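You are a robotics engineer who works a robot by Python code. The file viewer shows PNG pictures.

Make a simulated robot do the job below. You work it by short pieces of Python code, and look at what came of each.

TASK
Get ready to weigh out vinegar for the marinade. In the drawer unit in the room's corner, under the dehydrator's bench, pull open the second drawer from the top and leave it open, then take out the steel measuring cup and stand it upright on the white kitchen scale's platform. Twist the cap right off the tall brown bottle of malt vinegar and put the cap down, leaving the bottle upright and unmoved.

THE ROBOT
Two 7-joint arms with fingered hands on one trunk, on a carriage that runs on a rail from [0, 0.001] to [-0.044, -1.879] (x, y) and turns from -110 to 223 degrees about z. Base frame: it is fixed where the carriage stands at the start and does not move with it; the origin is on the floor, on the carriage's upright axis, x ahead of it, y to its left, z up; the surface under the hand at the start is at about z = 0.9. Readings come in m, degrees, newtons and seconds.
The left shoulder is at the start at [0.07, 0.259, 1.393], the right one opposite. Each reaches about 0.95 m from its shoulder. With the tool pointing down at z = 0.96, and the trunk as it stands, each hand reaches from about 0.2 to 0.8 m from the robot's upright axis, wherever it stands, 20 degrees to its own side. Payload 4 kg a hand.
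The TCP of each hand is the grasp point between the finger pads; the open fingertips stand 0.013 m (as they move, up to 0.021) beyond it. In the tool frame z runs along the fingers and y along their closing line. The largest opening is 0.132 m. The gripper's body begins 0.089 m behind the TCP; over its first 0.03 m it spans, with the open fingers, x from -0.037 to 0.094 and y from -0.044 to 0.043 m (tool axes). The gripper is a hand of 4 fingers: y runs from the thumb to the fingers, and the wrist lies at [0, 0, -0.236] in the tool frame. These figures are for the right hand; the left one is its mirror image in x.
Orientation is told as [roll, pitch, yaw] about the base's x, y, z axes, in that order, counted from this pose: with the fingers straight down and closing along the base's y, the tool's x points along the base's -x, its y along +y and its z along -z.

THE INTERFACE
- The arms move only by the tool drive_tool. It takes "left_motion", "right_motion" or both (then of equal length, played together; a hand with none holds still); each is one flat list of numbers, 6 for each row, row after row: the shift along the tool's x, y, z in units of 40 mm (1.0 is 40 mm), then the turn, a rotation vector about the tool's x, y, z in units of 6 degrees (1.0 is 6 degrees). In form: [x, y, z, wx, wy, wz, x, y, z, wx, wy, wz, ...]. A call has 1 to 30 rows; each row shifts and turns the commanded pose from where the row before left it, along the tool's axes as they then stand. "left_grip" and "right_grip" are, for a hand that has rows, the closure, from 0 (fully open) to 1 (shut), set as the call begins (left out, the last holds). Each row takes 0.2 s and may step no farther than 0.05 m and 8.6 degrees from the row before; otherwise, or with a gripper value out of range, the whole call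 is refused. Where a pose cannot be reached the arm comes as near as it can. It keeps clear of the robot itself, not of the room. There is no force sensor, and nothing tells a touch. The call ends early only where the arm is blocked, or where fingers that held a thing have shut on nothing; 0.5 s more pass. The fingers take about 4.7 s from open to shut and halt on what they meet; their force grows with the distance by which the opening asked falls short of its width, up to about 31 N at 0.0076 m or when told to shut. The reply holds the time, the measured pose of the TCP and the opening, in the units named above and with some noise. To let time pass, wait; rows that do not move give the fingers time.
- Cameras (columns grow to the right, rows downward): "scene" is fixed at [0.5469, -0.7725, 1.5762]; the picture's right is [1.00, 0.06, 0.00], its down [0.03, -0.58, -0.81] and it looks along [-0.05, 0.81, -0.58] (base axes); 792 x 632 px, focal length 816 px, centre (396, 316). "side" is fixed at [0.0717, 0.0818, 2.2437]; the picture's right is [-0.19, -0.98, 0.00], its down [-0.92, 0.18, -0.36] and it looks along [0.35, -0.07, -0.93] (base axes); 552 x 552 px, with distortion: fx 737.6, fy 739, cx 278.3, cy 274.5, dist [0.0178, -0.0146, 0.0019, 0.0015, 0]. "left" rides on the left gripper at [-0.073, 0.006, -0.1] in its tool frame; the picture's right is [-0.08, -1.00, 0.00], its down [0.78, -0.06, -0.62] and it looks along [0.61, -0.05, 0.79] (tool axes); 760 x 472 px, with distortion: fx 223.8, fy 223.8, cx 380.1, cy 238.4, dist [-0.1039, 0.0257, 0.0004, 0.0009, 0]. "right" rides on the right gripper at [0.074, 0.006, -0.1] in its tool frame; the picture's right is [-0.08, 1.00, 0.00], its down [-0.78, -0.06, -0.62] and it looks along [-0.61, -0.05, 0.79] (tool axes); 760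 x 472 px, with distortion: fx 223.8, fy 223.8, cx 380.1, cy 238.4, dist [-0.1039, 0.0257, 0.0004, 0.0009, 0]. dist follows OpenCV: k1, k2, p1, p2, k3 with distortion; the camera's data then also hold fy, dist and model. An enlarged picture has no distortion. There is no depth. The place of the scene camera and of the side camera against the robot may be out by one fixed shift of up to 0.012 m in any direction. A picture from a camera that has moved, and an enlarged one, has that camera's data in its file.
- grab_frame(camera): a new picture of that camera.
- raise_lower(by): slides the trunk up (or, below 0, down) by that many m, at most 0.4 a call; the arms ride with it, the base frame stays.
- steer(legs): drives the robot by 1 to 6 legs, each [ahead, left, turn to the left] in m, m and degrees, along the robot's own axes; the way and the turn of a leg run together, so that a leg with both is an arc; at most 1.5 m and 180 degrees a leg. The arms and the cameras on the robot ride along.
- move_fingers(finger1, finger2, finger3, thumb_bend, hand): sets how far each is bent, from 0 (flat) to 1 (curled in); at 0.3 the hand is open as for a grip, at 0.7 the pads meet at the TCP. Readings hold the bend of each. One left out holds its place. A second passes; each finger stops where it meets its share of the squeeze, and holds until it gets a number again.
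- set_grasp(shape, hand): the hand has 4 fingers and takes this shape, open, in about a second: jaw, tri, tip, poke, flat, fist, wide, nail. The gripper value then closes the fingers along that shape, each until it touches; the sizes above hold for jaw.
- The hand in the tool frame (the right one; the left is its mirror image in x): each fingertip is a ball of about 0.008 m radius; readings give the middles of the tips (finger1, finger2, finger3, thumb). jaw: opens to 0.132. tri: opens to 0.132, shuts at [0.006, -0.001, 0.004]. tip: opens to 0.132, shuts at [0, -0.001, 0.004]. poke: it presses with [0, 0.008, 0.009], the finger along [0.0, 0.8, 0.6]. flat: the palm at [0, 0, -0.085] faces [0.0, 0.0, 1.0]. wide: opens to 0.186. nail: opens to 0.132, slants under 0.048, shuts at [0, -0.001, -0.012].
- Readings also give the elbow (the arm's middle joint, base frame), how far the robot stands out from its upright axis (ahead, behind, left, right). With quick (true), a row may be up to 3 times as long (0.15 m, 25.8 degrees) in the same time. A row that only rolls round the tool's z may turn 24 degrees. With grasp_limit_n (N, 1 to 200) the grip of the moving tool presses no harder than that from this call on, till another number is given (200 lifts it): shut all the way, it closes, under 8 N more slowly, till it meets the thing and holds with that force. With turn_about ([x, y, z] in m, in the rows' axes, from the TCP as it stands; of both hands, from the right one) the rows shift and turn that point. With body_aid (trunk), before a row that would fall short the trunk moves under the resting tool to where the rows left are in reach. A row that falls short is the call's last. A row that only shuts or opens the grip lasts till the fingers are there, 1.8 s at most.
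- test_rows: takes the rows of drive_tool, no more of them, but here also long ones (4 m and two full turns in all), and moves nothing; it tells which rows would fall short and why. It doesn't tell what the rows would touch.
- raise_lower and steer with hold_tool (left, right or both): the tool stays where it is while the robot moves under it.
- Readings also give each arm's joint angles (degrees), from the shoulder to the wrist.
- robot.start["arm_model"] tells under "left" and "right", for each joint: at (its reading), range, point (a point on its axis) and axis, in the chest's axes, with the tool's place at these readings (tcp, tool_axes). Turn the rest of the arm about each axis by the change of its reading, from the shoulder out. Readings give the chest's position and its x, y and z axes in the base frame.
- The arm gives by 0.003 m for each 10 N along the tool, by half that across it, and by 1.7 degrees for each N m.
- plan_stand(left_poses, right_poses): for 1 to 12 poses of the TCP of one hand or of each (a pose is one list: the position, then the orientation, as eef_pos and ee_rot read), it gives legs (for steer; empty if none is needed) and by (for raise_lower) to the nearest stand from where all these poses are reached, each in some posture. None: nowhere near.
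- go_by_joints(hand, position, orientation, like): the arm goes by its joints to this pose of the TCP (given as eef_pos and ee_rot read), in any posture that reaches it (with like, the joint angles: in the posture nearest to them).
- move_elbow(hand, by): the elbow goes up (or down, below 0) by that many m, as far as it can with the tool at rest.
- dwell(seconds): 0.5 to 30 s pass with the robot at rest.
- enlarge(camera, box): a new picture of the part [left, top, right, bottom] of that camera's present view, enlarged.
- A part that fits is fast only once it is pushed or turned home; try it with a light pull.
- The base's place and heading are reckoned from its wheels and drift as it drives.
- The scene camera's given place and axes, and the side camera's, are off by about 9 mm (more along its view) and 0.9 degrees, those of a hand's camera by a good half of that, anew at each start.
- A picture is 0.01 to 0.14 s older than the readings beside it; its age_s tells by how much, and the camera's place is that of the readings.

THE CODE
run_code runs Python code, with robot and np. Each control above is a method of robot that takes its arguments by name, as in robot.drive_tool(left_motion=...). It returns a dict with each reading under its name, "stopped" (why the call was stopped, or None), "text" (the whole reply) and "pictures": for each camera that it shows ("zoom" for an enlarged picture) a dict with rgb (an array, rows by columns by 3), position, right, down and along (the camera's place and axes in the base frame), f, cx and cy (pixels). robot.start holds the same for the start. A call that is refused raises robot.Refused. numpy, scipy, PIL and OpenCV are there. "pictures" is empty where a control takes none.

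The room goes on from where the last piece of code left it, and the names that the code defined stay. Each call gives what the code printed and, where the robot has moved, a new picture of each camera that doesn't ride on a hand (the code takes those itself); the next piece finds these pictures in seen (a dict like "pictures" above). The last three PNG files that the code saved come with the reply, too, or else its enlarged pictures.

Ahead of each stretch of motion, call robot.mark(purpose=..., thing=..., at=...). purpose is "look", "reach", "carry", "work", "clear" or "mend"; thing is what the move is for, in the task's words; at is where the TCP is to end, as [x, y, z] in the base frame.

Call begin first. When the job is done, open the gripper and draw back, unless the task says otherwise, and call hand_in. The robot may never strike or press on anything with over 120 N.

Request:
begin()

```text
The code runs in /workdir/runs/start0.
clock: 0.0
left_eef_pos: [0.6155, 0.2634, 0.9869]
left_ee_rot: [-0.1, 0.0, 0.0]
left_gripper_width: 0.1316
left_shape: jaw
left_bend: [0.3, 0.3, 0.3, 0.3]
left_fingertips: [[-0.0234, 0.074, 0.0056], [0.0003, 0.0733, 0.0052], [0.0229, 0.0745, 0.0049], [0.0003, -0.0762, 0.0044]]
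left_joint angles: [34.8, 13.1, -24.5, 88.8, 26.7, -115.1, 116.2]
left_elbow: [0.3004, 0.332, 1.1103]
right_eef_pos: [0.6229, -0.2464, 1.2866]
right_ee_rot: [0.0, 0.0, 0.0]
right_gripper_width: 0.132
right_shape: jaw
right_bend: [0.3, 0.3, 0.3, 0.3]
right_fingertips: [[0.0225, 0.0741, 0.0049], [-0.0002, 0.074, 0.0051], [-0.0221, 0.0733, 0.0049], [0.0002, -0.0751, 0.0038]]
right_joint angles: [99.9, 37.2, -85.3, 72.1, -85.7, 102.6, 125.7]
right_elbow: [0.3795, -0.4631, 1.4501]
trunk travel left (down, up): [-0.87, 0.07]
robot x, y, heading: [-0.0001, -0.002, 0.0]
stands out: [0.716, 0.218, 0.406, 2.09]
chest position: [0.0009, -0.0026, 1.3931]
chest axes: [[1.0, 0.0, 0.0], [0.0, 1.0, 0.0], [0.0, 0.0, 1.0]]
at 0 s; pictures: scene, side
```

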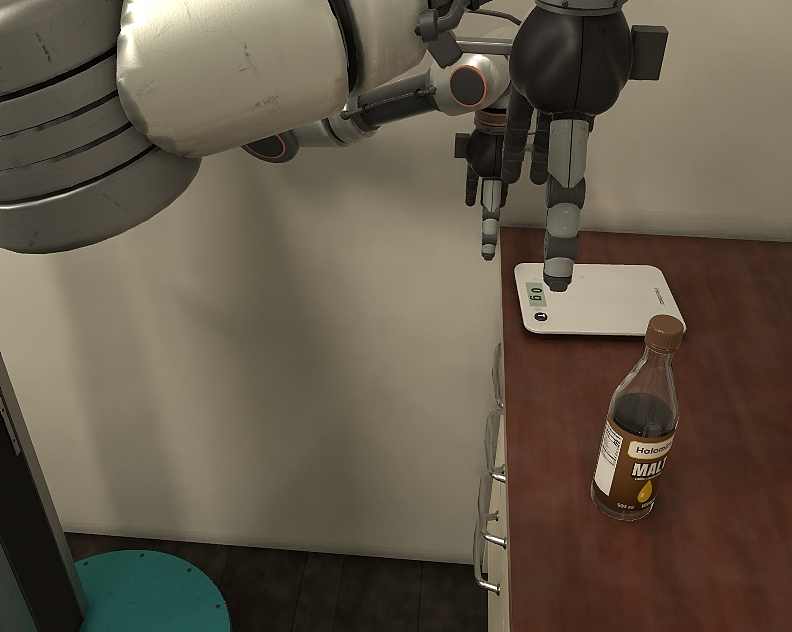

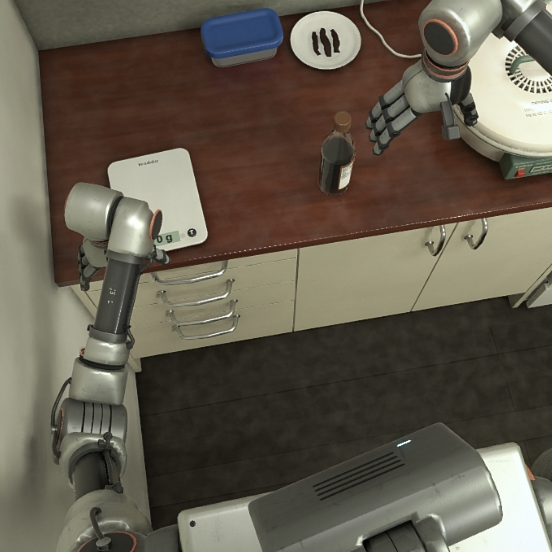

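```python
import json
from PIL import Image
s=robot.start
print(s.keys())
print(s['text'])
print(json.dumps(s['arm_model'],default=lambda o:o.tolist()))
for k,v in s['pictures'].items():
    print(k,{a:b for a,b in v.items() if a!='rgb'})
for c in ['left','right']:
    r=robot.grab_frame(camera=c)
    p=r['pictures'][c]
    print(c,{a:b for a,b in p.items() if a!='rgb'})
    Image.fromarray(p['rgb']).save(f'{c}0.png')
    globals()[c+'0']=p
```

```text
dict_keys(['stopped', 'text', 'clock', 'left_eef_pos', 'left_ee_rot', 'left_gripper_width', 'left_shape', 'left_bend', 'left_fingertips', 'left_joint angles', 'left_elbow', 'right_eef_pos', 'right_ee_rot', 'right_gripper_width', 'right_shape', 'right_bend', 'right_fingertips', 'right_joint angles', 'right_elbow', 'trunk travel left (down, up)', 'robot x, y, heading', 'stands out', 'chest position', 'chest axes', 'pictures', 'arm_model'])
clock: 0.0
left_eef_pos: [0.6155, 0.2634, 0.9869]
left_ee_rot: [-0.1, 0.0, 0.0]
left_gripper_width: 0.1316
left_shape: jaw
left_bend: [0.3, 0.3, 0.3, 0.3]
left_fingertips: [[-0.0234, 0.074, 0.0056], [0.0003, 0.0733, 0.0052], [0.0229, 0.0745, 0.0049], [0.0003, -0.0762, 0.0044]]
left_joint angles: [34.8, 13.1, -24.5, 88.8, 26.7, -115.1, 116.2]
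left_elbow: [0.3004, 0.332, 1.1103]
right_eef_pos: [0.6229, -0.2464, 1.2866]
right_ee_rot: [0.0, 0.0, 0.0]
right_gripper_width: 0.132
right_shape: jaw
right_bend: [0.3, 0.3, 0.3, 0.3]
right_fingertips: [[0.0225, 0.0741, 0.0049], [-0.0002, 0.074, 0.0051], [-0.0221, 0.0733, 0.0049], [0.0002, -0.0751, 0.0038]]
right_joint angles: [99.9, 37.2, -85.3, 72.1, -85.7, 102.6, 125.7]
right_elbow: [0.3795, -0.4631, 1.4501]
trunk travel left (down, up): [-0.87, 0.07]
robot x, y, heading: [-0.0001, -0.002, 0.0]
stands out: [0.716, 0.218, 0.406, 2.09]
chest position: [0.0009, -0.0026, 1.3931]
chest axes: [[1.0, 0.0, 0.0], [0.0, 1.0, 0.0], [0.0, 0.0, 1.0]]
{"left": {"at": [34.78, 13.12, -24.54, 88.77, 26.67, -115.1, 116.18], "range": [[-66.0, 170.0], [-23.0, 147.0], [-147.0, 147.0], [2.0, 144.0], [-164.0, 164.0], [-115.0, 115.0], [-172.0, 172.0]], "point": [[0.07, 0.1879, 0.0], [0.07, 0.261, 0.0], [0.1321, 0.2864, -0.0894], [0.3021, 0.3329, -0.2842], [0.4049, 0.298, -0.2647], [0.616, 0.2664, -0.1694], [0.616, 0.2664, -0.2244]], "axis": [[0.0, -1.0, 0.0], [0.8214, 0.0, 0.5704], [-0.5555, -0.2269, 0.8], [-0.2234, -0.8859, -0.4065], [-0.8127, 0.3995, -0.4241], [-0.4412, -0.8974, 0.0], [0.0, 0.0, 1.0]], "slides": [false, false, false, false, false, false, false], "tcp": [0.616, 0.2664, -0.4058], "tool_axes": [[-1.0, 0.0, 0.0], [0.0, 1.0, 0.0], [0.0, 0.0, -1.0]]}, "right": {"at": [99.85, 37.22, -85.25, 72.13, -85.7, 102.55, 125.7], "range": [[-66.0, 170.0], [-23.0, 147.0], [-147.0, 147.0], [2.0, 144.0], [-164.0, 164.0], [-115.0, 115.0], [-172.0, 172.0]], "point": [[0.07, -0.188, 0.0], [0.07, -0.2611, 0.0], [0.1577, -0.3287, 0.0152], [0.3805, -0.4616, 0.0565], [0.4821, -0.427, 0.0818], [0.6224, -0.2464, 0.1308], [0.6224, -0.2464, 0.0758]], "axis": [[0.0, -1.0, 0.0], [0.1711, 0.0, -0.9853], [0.7846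, -0.6048, 0.1362], [-0.2199, -0.066, 0.9733], [0.7925, 0.5697, 0.2176], [-0.5837, 0.812, 0.0002], [0.0001, 0.0004, -1.0]], "slides": [false, false, false, false, false, false, false], "tcp": [0.6224, -0.2463, -0.1056], "tool_axes": [[-1.0, -0.0002, -0.0001], [-0.0002, 1.0, 0.0004], [0.0001, 0.0004, -1.0]]}}
scene {'position': array([ 0.5469, -0.7725,  1.5762]), 'right': array([0.9984, 0.0571, 0.    ]), 'down': array([ 0.0333, -0.5823, -0.8123]), 'along': array([-0.0464,  0.8109, -0.5833]), 'f': 815.5, 'cx': 396.0, 'cy': 316.0, 'age_s': 0.068}
right {'position': array([ 0.5489, -0.2434,  1.3872]), 'right': array([ 0.0783,  0.9969, -0.0015]), 'down': array([ 0.7855, -0.0608,  0.6158]), 'along': array([ 0.6139, -0.0494, -0.7879]), 'f': 223.8, 'cx': 380.1, 'cy': 238.4, 'fy': 223.8, 'dist': array([-0.1039,  0.0257,  0.0004,  0.0009,  0.    ]), 'model': 'radial', 'age_s': 0.034}
left {'position': array([0.6885, 0.2692, 1.0867]), 'right': array([ 0.0775, -0.997 , -0.001 ]), 'down': array([-0.7845, -0.0616,  0.6172]), 'along': array([-0.6153, -0.047 , -0.7868]), 'f': 223.8, 'cx': 380.1, 'cy': 238.4, 'fy': 223.8, 'dist': array([-0.1039,  0.0257,  0.0004,  0.0009,  0.    ]), 'model': 'radial', 'age_s': 0.045}
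side {'position': array([0.0717, 0.0818, 2.2437]), 'right': array([-0.1949, -0.9808,  0.    ]), 'down': array([-0.9156,  0.182 , -0.3586]), 'along': array([ 0.3517, -0.0699, -0.9335]), 'f': 737.6, 'cx': 278.3, 'cy': 274.5, 'fy': 739.0, 'dist': array([ 0.0178, -0.0146,  0.0019,  0.0015,  0.    ]), 'model': 'radial', 'age_s': 0.037}
left {'position': array([0.6885, 0.2692, 1.0867]), 'right': array([ 0.0775, -0.997 , -0.001 ]), 'down': array([-0.7845, -0.0616,  0.6172]), 'along': array([-0.6153, -0.047 , -0.7868]), 'f': 223.8, 'cx': 380.1, 'cy': 238.4, 'fy': 223.8, 'dist': array([-0.1039,  0.0257,  0.0004,  0.0009,  0.    ]), 'model': 'radial', 'age_s': 0.045}
right {'position': array([ 0.5489, -0.2434,  1.3872]), 'right': array([ 0.0783,  0.9969, -0.0015]), 'down': array([ 0.7855, -0.0608,  0.6158]), 'along': array([ 0.6139, -0.0494, -0.7879]), 'f': 223.8, 'cx': 380.1, 'cy': 238.4, 'fy': 223.8, 'dist': array([-0.1039,  0.0257,  0.0004,  0.0009,  0.    ]), 'model': 'radial', 'age_s': 0.034}
at 0 s; pictures: left0.png, right0.png
```

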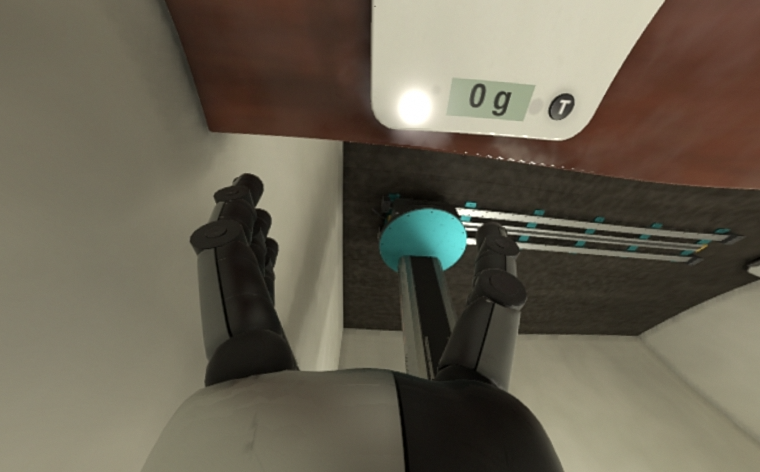

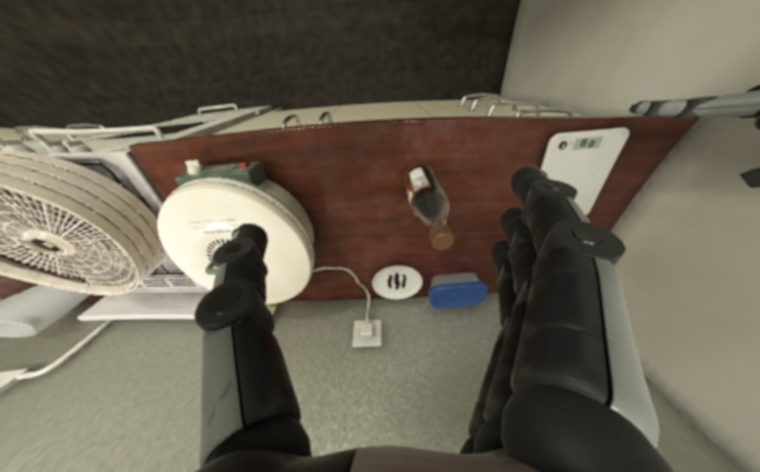

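```python
import cv2
from scipy.spatial.transform import Rotation as Rot
np.set_printoptions(precision=4,suppress=True,linewidth=160)
def Kof(p): return np.array([[p['f'],0,p['cx']],[0,p.get('fy',p['f']),p['cy']],[0,0,1.]])
def ray(p,u,v):
    d=p.get('dist',None)
    if d is not None:
        x,y=cv2.undistortPointsIter(np.array([[[u,v]]],float),Kof(p),np.array(d,float),None,None,(3,100,1e-9))[0,0]
    else:
        x=(u-p['cx'])/p['f']; y=(v-p['cy'])/p.get('fy',p['f'])
    r=np.array(p['right'])*x+np.array(p['down'])*y+np.array(p['along'])
    return np.array(p['position'],float), r/np.linalg.norm(r)
def proj(p,P):
    P=np.atleast_2d(np.array(P,float))-np.array(p['position'])
    c=np.stack([P@np.array(p['right']),P@np.array(p['down']),P@np.array(p['along'])],1)
    d=np.array(p.get('dist',np.zeros(5)),float)
    return cv2.projectPoints(c,np.zeros(3),np.zeros(3),Kof(p),d)[0][:,0]
def onplane(p,u,v,val,ax=2):
    o,r=ray(p,u,v); return o+r*(val-o[ax])/r[ax]
def tri(*obs):
    A=np.zeros((3,3));b=np.zeros(3);rs=[]
    for p,u,v in obs:
        o,r=ray(p,u,v);M=np.eye(3)-np.outer(r,r);A+=M;b+=M@o;rs.append((o,M))
    X=np.linalg.solve(A,b)
    return X,[round(float(np.linalg.norm(M@(X-o))),4) for o,M in rs]
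def zoom(cam,box,name):
    r=robot.enlarge(camera=cam,box=box); p=r['pictures']['zoom']
    Image.fromarray(p['rgb']).save(name+'.png'); print(name,p['rgb'].shape,{a:b for a,b in p.items() if a in('f','cx','cy')})
    return p
z1=zoom('side',[120,230,310,370],'z1')
z2=zoom('scene',[400,320,600,632],'z2')
z3=zoom('scene',[540,290,740,540],'z3')
```

```text
z1 (552, 552, 3) {'f': 2142.0, 'cx': 459.7, 'cy': 202.2}
z2 (632, 792, 3) {'f': 1652.0, 'cx': 185.3, 'cy': -8.1}
z3 (632, 792, 3) {'f': 2061.7, 'cx': -209.1, 'cy': 65.7}
at 0 s; pictures: z1.png, z2.png, z3.png
```

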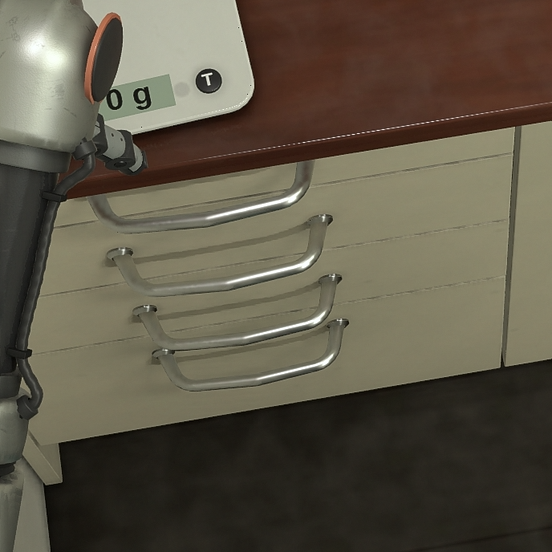

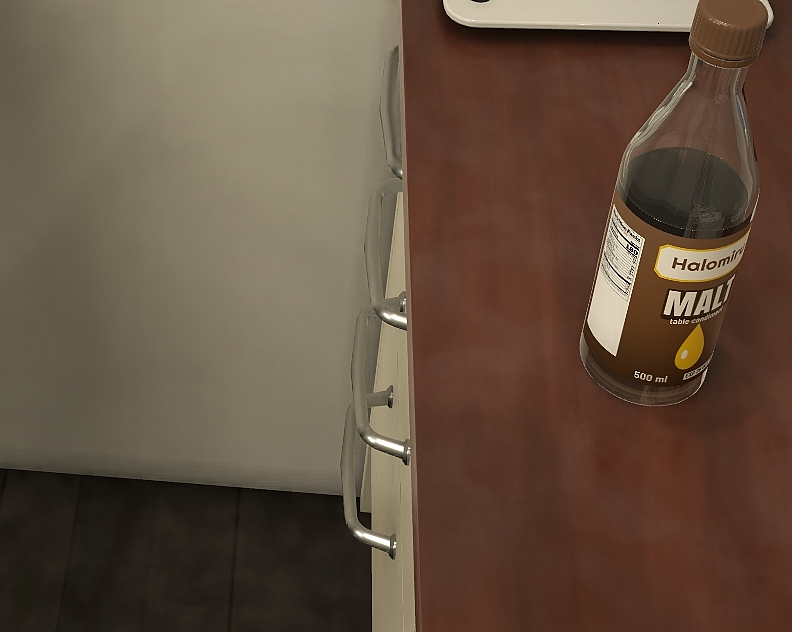

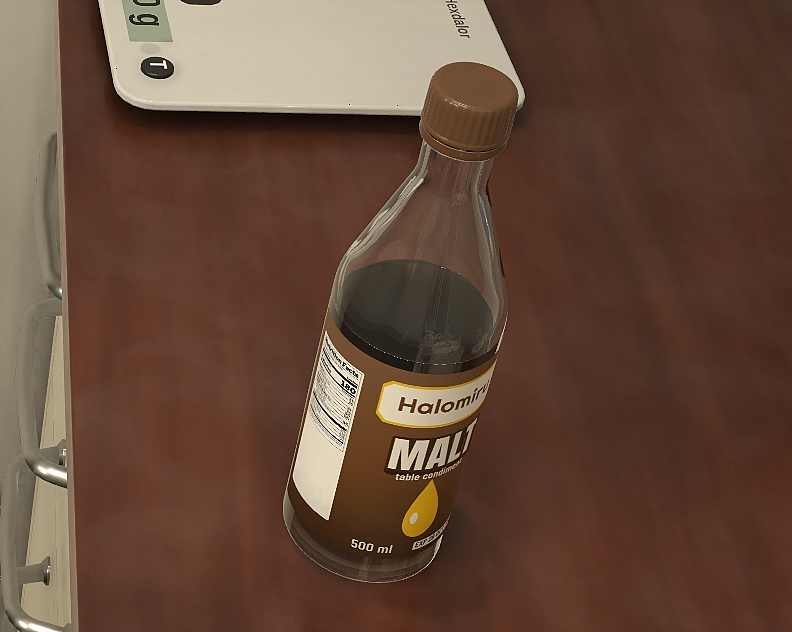

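```python
S0=robot.start['pictures']
z4=zoom('side',[285,100,390,205],'z4')
z5=zoom('right',[380,80,660,260],'z5')
z6=zoom('scene',[480,210,720,370],'z6')
print('T',tri((z3,157,68),(z1,208,81),(left0,562,106),(right0,563,146)))
print('T',tri((z3,157,68),(z1,208,81)))
print('T',tri((left0,562,106),(right0,563,146)))
print('h4n',tri((z2,393,546),(z1,339,324)))
print('h3n',tri((z2,407,452),(z1,330,279)))
print('h4f',tri((z2,392,397),(z1,163,355)))
print('h3f',tri((z2,404,302),(z1,145,312)))
```

```text
z4 (552, 552, 3) {'f': 3879.7, 'cx': -35.1, 'cy': 916.7}
z5 (473, 760, 3) {'f': 530.4, 'cx': 11.2, 'cy': 416.0}
z6 (632, 792, 3) {'f': 2691.3, 'cx': -277.2, 'cy': 401.8}
T (array([0.69  , 0.1372, 0.921 ]), [0.0066, 0.0046, 0.009, 0.006])
T (array([0.6886, 0.1328, 0.9298]), [0.0032, 0.0032])
T (array([0.6894, 0.1381, 0.915 ]), [0.0066, 0.0066])
h4n (array([0.6688, 0.0738, 0.4127]), [0.0009, 0.0009])
h3n (array([0.6712, 0.0748, 0.5306]), [0.0009, 0.0009])
h4f (array([0.6738, 0.2335, 0.4089]), [0.0025, 0.0025])
h3f (array([0.6747, 0.2329, 0.5313]), [0.0031, 0.0031])
at 0 s; pictures: z4.png, z5.png, z6.png
```

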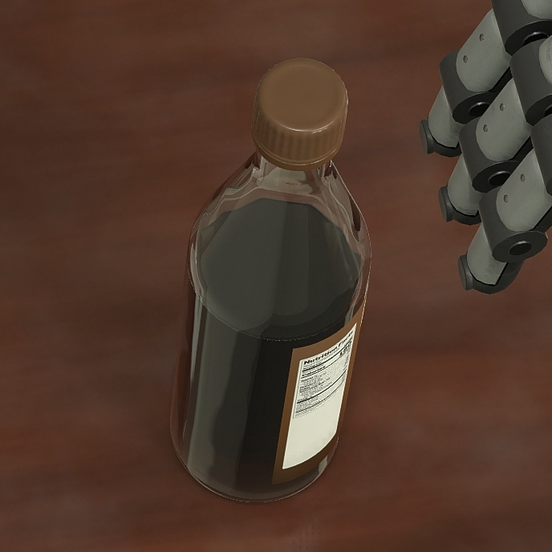

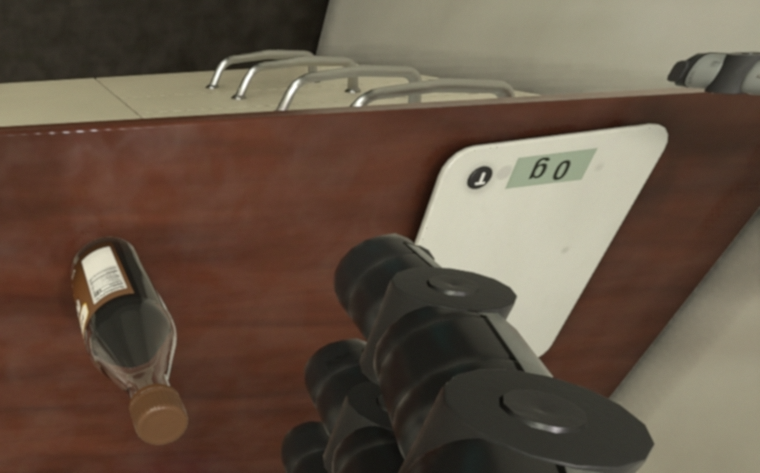

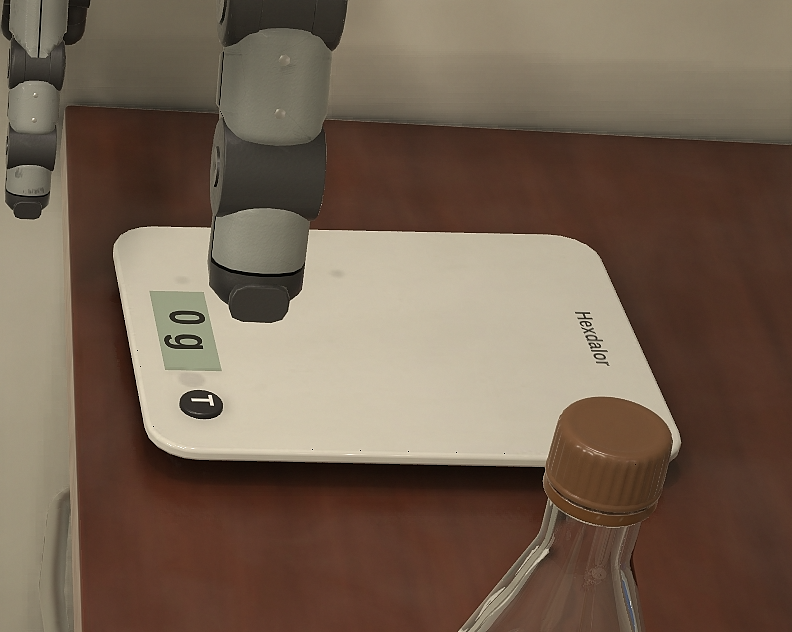

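```python
R0=np.diag([-1.,1,-1])
def Rof(rpy): return Rot.from_euler('xyz',rpy,degrees=True).as_matrix()@R0
def rpyof(R): return Rot.from_matrix(R@R0.T).as_euler('xyz',degrees=True)
def pose(r,h): return np.array(r[h+'_eef_pos'],float),Rof(r[h+'_ee_rot'])
def tips(r,h):
    p,R=pose(r,h); return p+np.array(r[h+'_fingertips'])@R.T
print('z6',proj(z6,tips(s,'left')[3]),proj(z6,tips(s,'right')[3]))
print('z4',proj(z4,tips(s,'right')[:3]))
print('z1',proj(z1,tips(s,'left')[3]))
print('z5',proj(z5,tips(s,'left')[3]),proj(z5,tips(s,'right')[:3]))
print('left0',proj(left0,tips(s,'left')))
print('cap',tri((z3,473,85),(z4,302,96),(z5,161,425)),tri((z3,473,85),(z4,302,96)))
print('T',tri((z6,201,403),(z1,208,80),(z5,480,178)))
for uv in [(0,205),(80,190),(300,150),(550,110)]: print('edge side',onplane(z1,*uv,0.9))
for uv in [(55,284),(300,243),(550,203),(40,50),(200,20)]: print('edge side',onplane(S0['side'],*uv,0.9))
for uv in [(502,227),(506,400),(512,630),(790,242)]: print('edge scene',onplane(S0['scene'],*uv,0.9))
for uv in [(209,131),(400,147),(600,171)]: print('edge left',onplane(left0,*uv,0.9))
for uv in [(697,119),(400,120),(130,146),(490,292)]: print('edge right',onplane(right0,*uv,0.9))
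print('h2 mounts',onplane(z1,321,219,0.672,0),onplane(z1,119,255,0.675,0))
for uv in [(512,153),(508,219),(505,276),(501,368),(516,127)]: print('seam',onplane(z1,*uv,0.668,0))
print('h2 bar mid',tri((z1,227,281),(z2,371,250)))
print('h1 bar mid',tri((z1,209,218),(z2,384,103)))
print('h3 bar mid',tri((z1,244,337),(z2,357,374)))
print('h4 bar mid',tri((z1,257,380),(z2,346,470)))
print('h2 bend',tri((z1,307,263),(z2,381,308),(z5,303,80)))
for uv in [(125,232),(590,240),(683,462),(160,455)]: print('scale',onplane(z6,*uv,0.925))
print('wall',onplane(S0['scene'],70,533,0),onplane(S0['scene'],470,564,0),onplane(left0,344,327,0),onplane(left0,344,145,0))
```

```text
z6 [[ 18.0008 223.2237]] [[234.6335 291.9742]]
z4 [[479.6579 263.9959]
 [460.7433 196.3407]
 [444.9515 130.9095]]
z1 [[130.2965 160.92  ]]
z5 [[693.522   65.8902]] [[369.1823 278.4893]
 [336.0139 368.9263]
 [308.6944 439.8922]]
left0 [[241.5378 179.6306]
 [253.8388 218.4258]
 [261.1307 248.3202]
 [506.4132 235.6554]]
cap (array([ 0.7539, -0.1685,  1.1412]), [0.0023, 0.0027, 0.0018]) (array([ 0.7537, -0.1672,  1.1411]), [0.0022, 0.0022])
T (array([0.6902, 0.1312, 0.9285]), [0.0043, 0.0035, 0.0042])
edge side [0.6361 0.2844 0.9   ]
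edge side [0.6364 0.2303 0.9   ]
edge side [0.6363 0.08   0.9   ]
edge side [ 0.6321 -0.0925  0.9   ]
edge side [0.6434 0.4102 0.9   ]
edge side [ 0.6351 -0.0741  0.9   ]
edge side [ 0.623  -0.5872  0.9   ]
edge side [1.201  0.3942 0.9   ]
edge side [1.2128 0.0348 0.9   ]
edge scene [0.6559 0.433  0.9   ]
edge scene [ 0.6399 -0.0034  0.9   ]
edge scene [ 0.6287 -0.3236  0.9   ]
edge scene [1.1214 0.4102 0.9   ]
edge left [0.6428 0.4062 0.9   ]
edge left [0.6381 0.2493 0.9   ]
edge left [0.6373 0.0621 0.9   ]
edge right [0.665  0.4052 0.9   ]
edge right [ 0.6324 -0.211   0.9   ]
edge right [ 0.6182 -0.8209  0.9   ]
edge right [1.197  0.0929 0.9   ]
h2 mounts [0.672  0.0735 0.6699] [0.675  0.2336 0.6651]
seam [ 0.668  -0.0771  0.7443]
seam [ 0.668  -0.077   0.6022]
seam [ 0.668  -0.0774  0.459 ]
seam [ 0.668  -0.079   0.1749]
seam [ 0.668  -0.0789  0.7937]
h2 bar mid (array([0.6367, 0.1541, 0.6696]), [0.001, 0.001])
h1 bar mid (array([0.6349, 0.1529, 0.8167]), [0.0025, 0.0025])
h3 bar mid (array([0.635 , 0.1543, 0.5283]), [0.0004, 0.0004])
h4 bar mid (array([0.6331, 0.1544, 0.4054]), [0.0001, 0.0001])
h2 bend (array([0.6426, 0.0891, 0.6691]), [0.0042, 0.0041, 0.0058])
scale [0.6702 0.2754 0.925 ]
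scale [0.8799 0.2806 0.925 ]
scale [0.8831 0.1134 0.925 ]
scale [0.6734 0.1061 0.925 ]
wall [-0.314   0.4758 -0.    ] [0.65   0.4405 0.    ] [-1.2205  0.4556  0.    ] [0.3847 0.418  0.    ]
at 0 s; pictures: none, as the robot has not moved
```

```python
from scipy.optimize import least_squares
from scipy.spatial.transform import Slerp, RotationSpline
from scipy.interpolate import CubicSpline, PchipInterpolator
AM=s['arm_model']
def fk(h,q):
    m=AM[h]; R=np.eye(3); t=np.zeros(3); pts=[]
    for i in range(7):
        a=np.array(m['axis'][i]); a=a/np.linalg.norm(a); p=np.array(m['point'][i])
        pts.append(R@p+t)
        Ri=Rot.from_rotvec(a*np.radians(q[i]-m['at'][i])).as_matrix()
        t=R@(p-Ri@p)+t; R=R@Ri
    return R@np.array(m['tcp'])+t, R@np.array(m['tool_axes']).T, np.array(pts)
def chest(y,hd,z): return np.array([0.0234*y,y,z]),Rot.from_euler('z',hd,degrees=True).as_matrix()
def ik(h,p,R,ch,q0,w=0.0003,elb=None):
    c,Rc=ch; pl=Rc.T@(p-c); Rl=Rc.T@R; rg=np.array(AM[h]['range']); q0=np.clip(np.array(q0,float),rg[:,0]+.01,rg[:,1]-.01)
    def f(q):
        a,b,pts=fk(h,q)
        return np.r_[(a-pl)*10,Rot.from_matrix(b@Rl.T).as_rotvec()*2,(q-q0)*w]
    o=least_squares(f,q0,bounds=(rg[:,0],rg[:,1]))
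    a,b,pts=fk(h,o.x)
    return o.x,np.linalg.norm(a-pl),pts@Rc.T+c
def Rzy(z,y):
    z=np.array(z,float);z/=np.linalg.norm(z);y=np.array(y,float);y-=z*(y@z);y/=np.linalg.norm(y)
    return np.stack([np.cross(y,z),y,z],1)
def Rz(a): return Rot.from_euler('z',a,degrees=True).as_matrix()
def path(wps,step=0.035,ang=7.0,n=None,ease=True):
    """smooth path through poses; returns poses incl. the start"""
    P=np.array([w[0] for w in wps],float); Rs=Rot.from_matrix([w[1] for w in wps])
    d=[max(np.linalg.norm(P[i+1]-P[i])/step,np.degrees((Rs[i].inv()*Rs[i+1]).magnitude())/ang,1e-3) for i in range(len(P)-1)]
    T=np.r_[0,np.cumsum(d)]
    ps=PchipInterpolator(T,P); rs=Slerp(T,Rs)
    tt=np.linspace(0,T[-1],600); pp=ps(tt); rr=rs(np.clip(tt,0,T[-1]))
    c=np.maximum(np.linalg.norm(np.diff(pp,axis=0),axis=1)/step,np.degrees((rr[:-1].inv()*rr[1:]).magnitude())/ang)+1e-9
    C=np.r_[0,np.cumsum(c)]
    def prof(n):
        v=np.ones(n)
        if ease:
            for i,k in enumerate([0.4,0.75]):
                if i<n: v[i]=min(v[i],k); v[-1-i]=min(v[-1-i],k)
        return v
    if n is None:
        n=1
        while prof(n).sum()<C[-1]: n+=1
    v=prof(n); u=np.r_[0,np.cumsum(v)]/v.sum()*C[-1]
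    t=np.clip(np.interp(u,C,tt),0,T[-1])
    return list(zip(ps(t),rs(t).as_matrix()))
def rows(ps):
    out=[]
    for (p,R),(p2,R2) in zip(ps[:-1],ps[1:]):
        out+=list(R.T@(p2-p)/0.04)+list(np.degrees(Rot.from_matrix(R.T@R2).as_rotvec())/6)
    return [float(x) for x in out]
def show(r,hs=('left','right')):
    print('t',r['clock'],'stopped',r['stopped'],'base',r['robot x, y, heading'],'chest',r['chest position'],'out',r['stands out'])
    for h in hs: print(h,r[h+'_eef_pos'],r[h+'_ee_rot'],'w',r[h+'_gripper_width'],'bend',r[h+'_bend'],'\n   q',r[h+'_joint angles'],'elbow',r[h+'_elbow'])
ROOM=Rz(-1.34); ex,ey,ez=ROOM.T
def Rhandle(pitch):
    a=np.radians(pitch); return Rzy(ex*np.cos(a)-ez*np.sin(a),ez)
H=np.array([0.636,0.154,0.67])
for y,hd,z in [(-0.15,0,1.30),(-0.2,0,1.30),(-0.2,0,1.25),(-0.2,-15,1.28),(-0.15,10,1.25),(-0.1,0,1.28)]:
    ch=chest(y,hd,z); print('stand',y,hd,z)
    p0=ch[0]+ch[1]@np.array(AM['left']['tcp']); Rs=ch[1]@R0; p0[2]=0.987
    Rh=Rhandle(30)
    ps=path([(p0,Rs),(H-Rh[:,2]*0.12,Rh),(H,Rh),(H-ex*0.33,Rh)],step=0.05,ang=12)
    q=s['left_joint angles']; my=0;me=0
    for i,(p,R) in enumerate(ps):
        q,e,pts=ik('left',p,R,ch,q); my=max(my,pts[3,1]); me=max(me,e)
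        if i in(0,len(ps)-9,len(ps)-1): print('  ',q.round(0),pts[3])
    print('  max elbow y',my,'err',me)
ps=path([pose(s,'left'),(H-Rhandle(35)[:,2]*0.12,Rhandle(35))])
t=robot.test_rows(left_motion=rows(ps)); print(t)
```

```text
stand -0.15 0 1.3
   [  49.   30.  -43.   99.   56. -115.  136.] [0.3354 0.2764 1.0997]
   [ 28.  36. -84.  60. -58. -34. 137.] [0.2201 0.3075 1.0214]
   [  2.  51. -91.  86. -71. -64. 140.] [0.0754 0.3806 1.0411]
  max elbow y 0.380619107137563 err 1.810600337642724e-05
stand -0.2 0 1.3
   [  49.   30.  -43.   99.   56. -115.  136.] [0.3342 0.2264 1.0997]
   [ 26.  39. -77.  57. -69. -27. 145.] [0.205  0.2742 1.0264]
   [ -3.  55. -82.  84. -77. -58. 147.] [0.0575 0.3493 1.0621]
  max elbow y 0.349329751853294 err 1.810600337642724e-05
stand -0.2 0 1.25
   [  58.   34.  -48.  101.   66. -115.  142.] [0.3495 0.2484 1.0954]
   [ 28.  46. -81.  70. -54. -32. 132.] [0.2028 0.3081 1.0054]
   [  1.  62. -89.  95. -72. -63. 142.] [0.0704 0.3742 1.0458]
  max elbow y 0.3741888635011505 err 2.002965972748273e-05
stand -0.2 -15 1.28
   [  53.   31.  -45.  100.   60. -115.  139.] [0.442  0.1321 1.0979]
   [ 11.  57. -73.  73. -60. -40. 147.] [0.2596 0.3051 1.0572]
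   [-16.  59. -81.  87. -72. -75. 153.] [0.1546 0.3401 1.0666]
  max elbow y 0.36022463224625195 err 1.899260083772523e-05
stand -0.15 10 1.25
   [  58.   34.  -48.  101.   66. -115.  142.] [0.2675 0.3531 1.0954]
   [ 39.  31. -94.  63. -46. -32. 125.] [0.1992 0.3165 0.9877]
   [  16.   53. -101.   97.  -66.  -60.  131.] [0.0337 0.4053 1.0096]
  max elbow y 0.40525793789184694 err 2.0029657403009926e-05
stand -0.1 0 1.28
   [  53.   31.  -45.  100.   60. -115.  139.] [0.3431 0.3364 1.0979]
   [ 34.  35. -94.  67. -46. -43. 129.] [0.2442 0.3499 1.0099]
   [   9.   48. -102.   92.  -64.  -73.  134.] [0.1055 0.4155 1.0087]
  max elbow y 0.41554475912497846 err 1.8992603536094972e-05
{'stopped': None, 'text': 'every row is in reach\nleft fingertips at the last pose, as now bent (base frame): [[0.584, 0.134, 0.797], [0.585, 0.157, 0.797], [0.585, 0.18, 0.797], [0.498, 0.159, 0.674]]', 'every row is in reach': '', 'left fingertips at the last pose, as now bent (base frame)': [[0.584, 0.134, 0.797], [0.585, 0.157, 0.797], [0.585, 0.18, 0.797], [0.498, 0.159, 0.674]], 'pictures': {}}
at 0 s; pictures: scene, side
```

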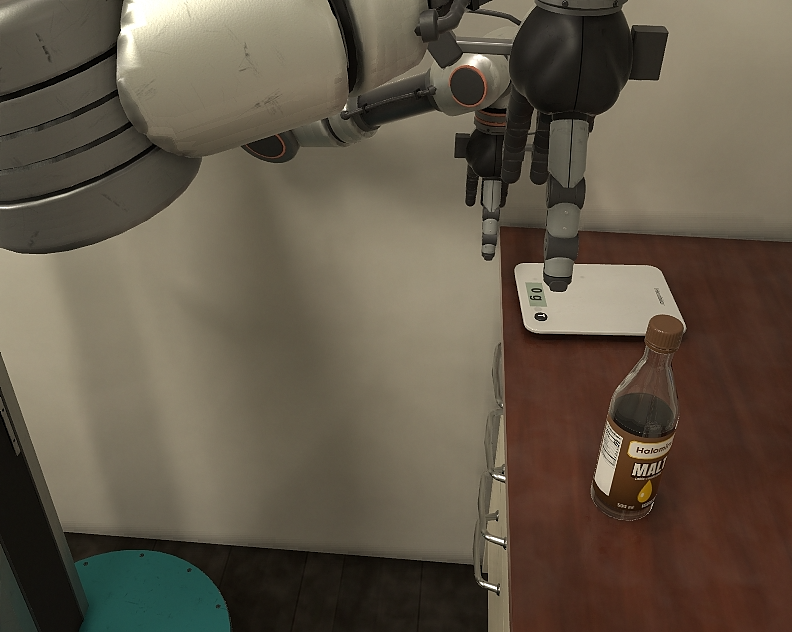

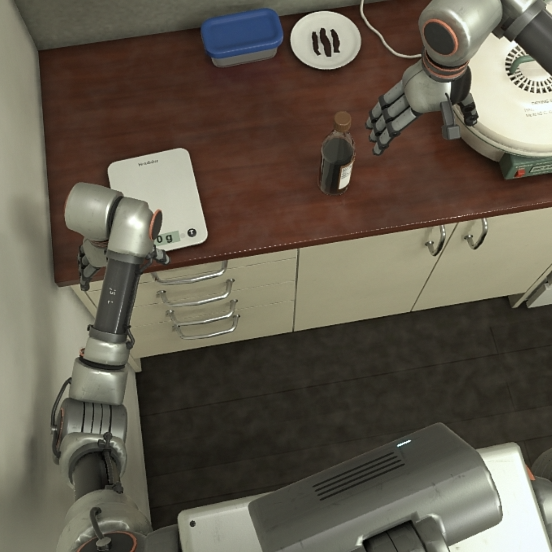

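```python
Rh=Rhandle(15)
pre=H-Rh[:,2]*0.085
robot.mark(purpose='reach',thing='second drawer from the top (handle)',at=[float(x) for x in H])
r=robot.steer(legs=[[-0.006,-0.25,0]]); show(r); print(r['text'][:300])
def chof(r): return np.array(r['chest position']),np.array(r['chest axes']).T
def handpts(h,p,R,w=0.132):
    sx=1 if h=='right' else -1; y=max(w/2+0.02,0.05)
    L=[[x,yy,z] for x in(-0.036,0,0.036) for yy,z in[(w/2+0.016,0.018),(y,-0.02),(y,-0.06),(0.045,-0.1),(0.04,-0.14)]]
    L+=[[x,-yy,z] for x in(-0.012,0.012) for yy,z in[(w/2+0.018,0.018),(y,-0.02),(y,-0.06)]]
    L+=[[x,-0.045,z] for x in(-0.04,0.04) for z in(-0.09,-0.14)]
    L+=[[sx*0.095,yy,z] for yy in(-0.015,0.028) for z in(-0.089,-0.125)]
    L+=[[0.05*np.cos(a),0.05*np.sin(a),z] for a in np.arange(0,6.28,0.785) for z in(-0.2,-0.27)]
    return p+np.array(L)@R.T
def boxd(P,lo,hi):
    return np.linalg.norm(np.maximum(np.maximum(np.array(lo)-P,P-np.array(hi)),0),axis=1).min()
def sim(h,ps,r,every=3,w=0.132):
    q=r[h+'_joint angles']
    for i,(p,R) in enumerate(ps):
        q,e,pts=ik(h,p,R,chof(r),q)
        if i%every==0 or i==len(ps)-1: print(i,p,q.round(0),'elb',pts[3],'err %.4f'%e,'bench %.3f'%boxd(handpts(h,p,R,w),[0.628,-2,0],[1.3,0.5,0.9]))
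p0,Rl=pose(r,'left')
Rm=Slerp([0,1],Rot.from_matrix([Rl,Rh]))(0.45).as_matrix()
ps=path([(p0,Rl),(np.array([0.55,0.08,0.935]),Rm),(pre+[0,0,0.11],Rh)])
sim('left',ps,r)
print(robot.test_rows(left_motion=rows(ps))['text'])
```

```text
t 2.0 stopped None base [-0.0078, -0.2482, 0.1] chest [-0.0052, -0.246, 1.3924] out [0.717, 0.218, 0.463, 1.842]
left [0.6106, 0.0191, 0.9863] [-0.2, 0.0, 0.0] w 0.1316 bend [0.3, 0.3, 0.3, 0.3] 
   q [34.8, 13.1, -24.5, 88.8, 26.7, -115.1, 116.2] elbow [0.2956, 0.0822, 1.1091]
right [0.6169, -0.4928, 1.288] [-0.1, 0.0, 0.0] w 0.132 bend [0.3, 0.3, 0.3, 0.3] 
   q [99.8, 37.2, -85.2, 72.1, -85.7, 102.5, 125.7] elbow [0.3756, -0.707, 1.4516]
clock: 2.0
left_eef_pos: [0.6106, 0.0191, 0.9863]
left_ee_rot: [-0.2, 0.0, 0.0]
left_gripper_width: 0.1316
left_shape: jaw
left_bend: [0.3, 0.3, 0.3, 0.3]
left_fingertips: [[-0.0234, 0.074, 0.0056], [0.0003, 0.0733, 0.0052], [0.0229, 0.0745, 0.0049], [0.0003, -0.0762, 0.0044]]
left_joint angles: [34
0 [0.6106 0.0191 0.9863] [  35.   14.  -25.   89.   27. -115.  117.] elb [0.2971 0.0889 1.108 ] err 0.0000 bench 0.068
3 [0.585  0.0368 0.9761] [  28.   20.  -31.  101.   21. -111.  111.] elb [0.2537 0.1239 1.0878] err 0.0000 bench 0.064
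6 [0.5574 0.0617 0.9545] [ 18.  29. -38. 111.  10. -98. 105.] elb [0.1906 0.1787 1.0798] err 0.0000 bench 0.077
9 [0.55   0.0868 0.9269] [ 10.  38. -45. 112.  -6. -79. 102.] elb [0.1399 0.2255 1.0919] err 0.0000 bench 0.068
12 [0.5503 0.1121 0.8893] [  4.  44. -49. 101. -27. -56. 107.] elb [0.1036 0.2536 1.1064] err 0.0000 bench 0.050
15 [0.5517 0.1376 0.8414] [  2.  45. -50.  80. -66. -36. 133.] elb [0.0965 0.2613 1.1121] err 0.0000 bench 0.027
18 [0.5539 0.1559 0.802 ] [ 12.  45. -62.  61. -98. -40. 163.] elb [0.1364 0.2594 1.1179] err 0.0000 bench 0.035
every row is in reach
left fingertips at the last pose, as now bent (base frame): [[0.576, 0.13, 0.873], [0.577, 0.153, 0.874], [0.578, 0.176, 0.874], [0.537, 0.154, 0.729]]
at 2 s; pictures: scene, side
```

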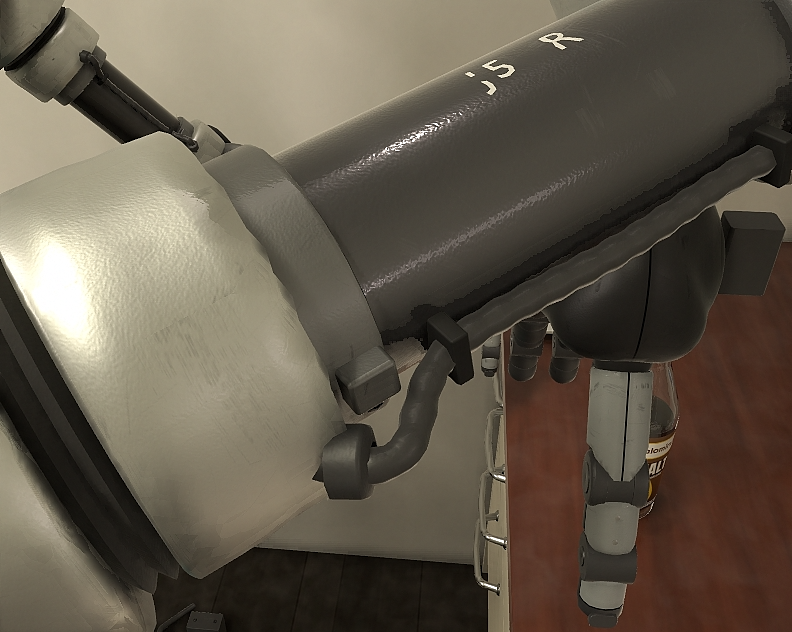

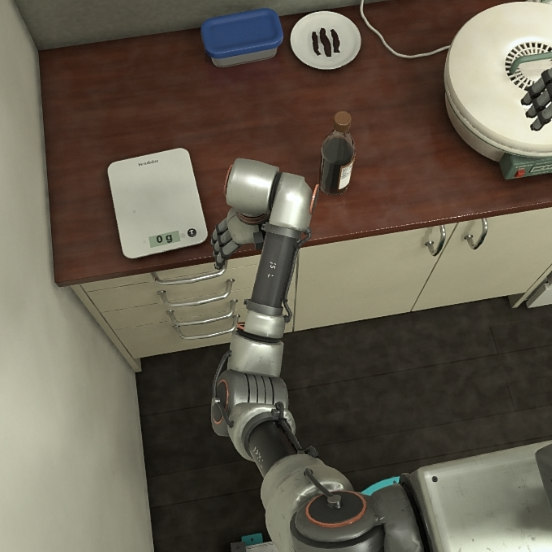

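```python
def snap(c,name=None):
    p=robot.grab_frame(camera=c)['pictures'][c]
    if name: Image.fromarray(p['rgb']).save(name+'.png')
    return p
side1=seen['side']; right1=snap('right'); left1=snap('left'); r1=r
zs1=zoom('side',[90,130,230,270],'zs1')
zr1=zoom('right',[420,100,660,260],'zr1')
r=robot.drive_tool(left_motion=rows(ps),left_grip=0.68); show(r,['left'])
if r['stopped'] is None and r['left_elbow'][1]<0.32:
    r=robot.raise_lower(by=-0.11); show(r)
left2=snap('left','left2'); r2=r
```

```text
zs1 (552, 552, 3) {'f': 2906.4, 'cx': 742.2, 'cy': 569.0}
zr1 (473, 760, 3) {'f': 595.1, 'cx': -87.4, 'cy': 409.1}
t 6.0 stopped None base [-0.0078, -0.2482, 0.1] chest [-0.0054, -0.2492, 1.392] out [0.711, 0.219, 0.579, 1.842]
left [0.5526, 0.1528, 0.802] [75.2, 0.1, -91.3] w 0.0418 bend [0.57, 0.57, 0.57, 0.57] 
   q [8.1, 43.5, -53.9, 60.4, -104.4, -36.5, 164.8] elbow [0.1236, 0.2474, 1.1118]
t 7.9 stopped None base [-0.0078, -0.2482, 0.1] chest [-0.0065, -0.2502, 1.2834] out [0.71, 0.219, 0.58, 1.842]
left [0.552, 0.1539, 0.6935] [75.1, 0.0, -91.3] w 0.0418 bend [0.57, 0.57, 0.57, 0.57] 
   q [8.2, 43.7, -54.3, 60.7, -103.6, -36.5, 164.3] elbow [0.1211, 0.25, 0.9994]
right [0.6156, -0.496, 1.1797] [0.0, 0.0, 0.0] w 0.132 bend [0.3, 0.3, 0.3, 0.3] 
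   q [99.8, 37.2, -85.1, 72.2, -85.8, 102.6, 125.7] elbow [0.3748, -0.7106, 1.3411]
at 8 s; pictures: scene, side, zs1.png, zr1.png, left2.png
```

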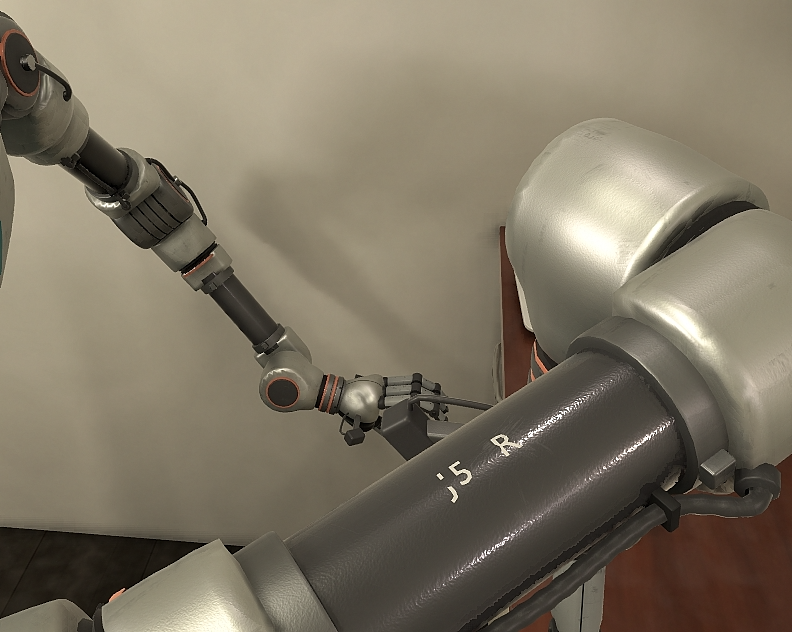

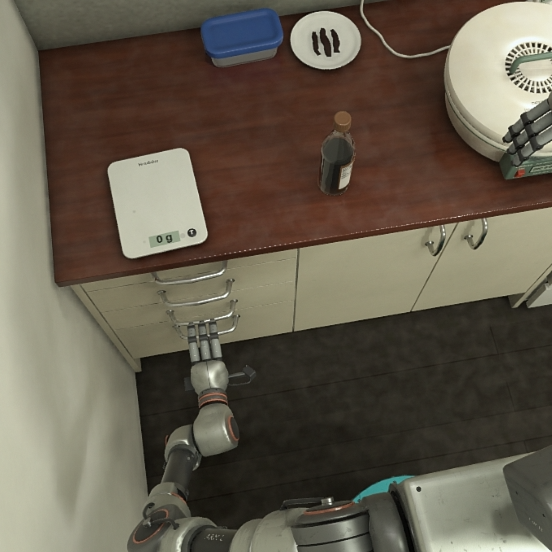

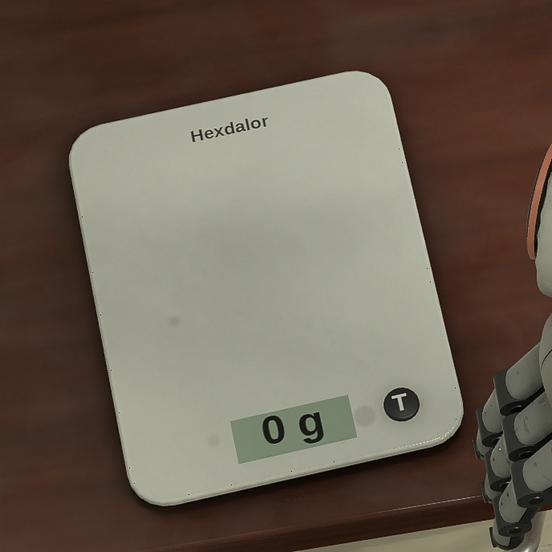

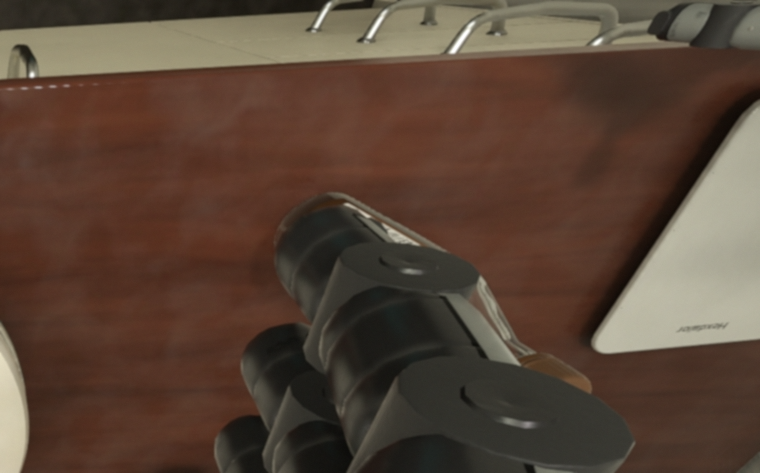

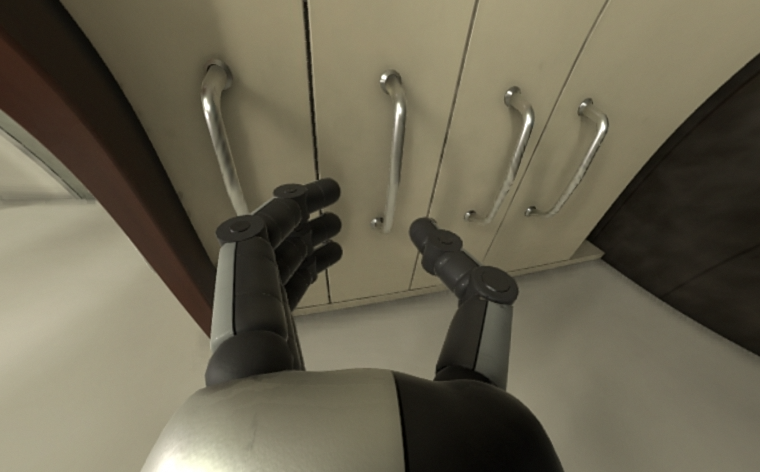

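```python
zl2=zoom('left',[280,55,500,275],'zl2')
zs2=zoom('side',[140,255,260,375],'zs2')
print(r['left_fingertips'])
print('tips zl2',proj(zl2,tips(r,'left')));print('tips zs2',proj(zs2,tips(r,'left')))
for n,a,b in [('h2n',(391,82),(321,219)),('h2f',(377,222),(119,255)),('h3n',(513,96),(330,279)),('h3f',(470,216),(145,312)),('h4n',(586,107),(339,324)),('h4f',(529,211),(163,355))]:
    print(n,tri((left2,*a),(z1,*b)),onplane(left2,*a,0.673,0))
print(onplane(left2,218,74,0.671,0))
print('H in zl2',proj(zl2,H))
```

```text
zl2 (473, 760, 3) {'f': 444.0, 'cx': 358.6, 'cy': 397.5}
zs2 (552, 552, 3) {'f': 3389.5, 'cx': 635.8, 'cy': 90.3}
[[-0.0226, 0.029, 0.0053], [-0.0002, 0.0291, 0.0057], [0.0231, 0.0286, 0.0047], [0.0002, -0.0308, 0.0039]]
tips zl2 [[249.2578 297.7728]
 [255.0467 370.399 ]
 [260.989  433.5889]
 [465.1815 388.4344]]
tips zs2 [[328.6973 312.7787]
 [281.2945 319.8416]
 [232.3853 330.4062]
 [296.885  388.5314]]
h2n (array([0.6776, 0.0786, 0.655 ]), [0.0053, 0.0053]) [0.673  0.0839 0.6564]
h2f (array([0.6793, 0.2329, 0.6567]), [0.0018, 0.0018]) [0.673  0.2265 0.6592]
h3n (array([0.6724, 0.0791, 0.5244]), [0.0046, 0.0046]) [0.673  0.0837 0.5237]
h3f (array([0.6745, 0.2317, 0.5253]), [0.0013, 0.0013]) [0.673  0.2291 0.5276]
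h4n (array([0.665 , 0.0788, 0.4211]), [0.0052, 0.0052]) [0.673  0.0841 0.4092]
h4f (array([0.6701, 0.23  , 0.4192]), [0.0029, 0.0029]) [0.673  0.2285 0.4186]
[0.671  0.0837 0.7888]
H in zl2 [[360.1539 271.8522]]
at 8 s; pictures: zl2.png, zs2.png
```

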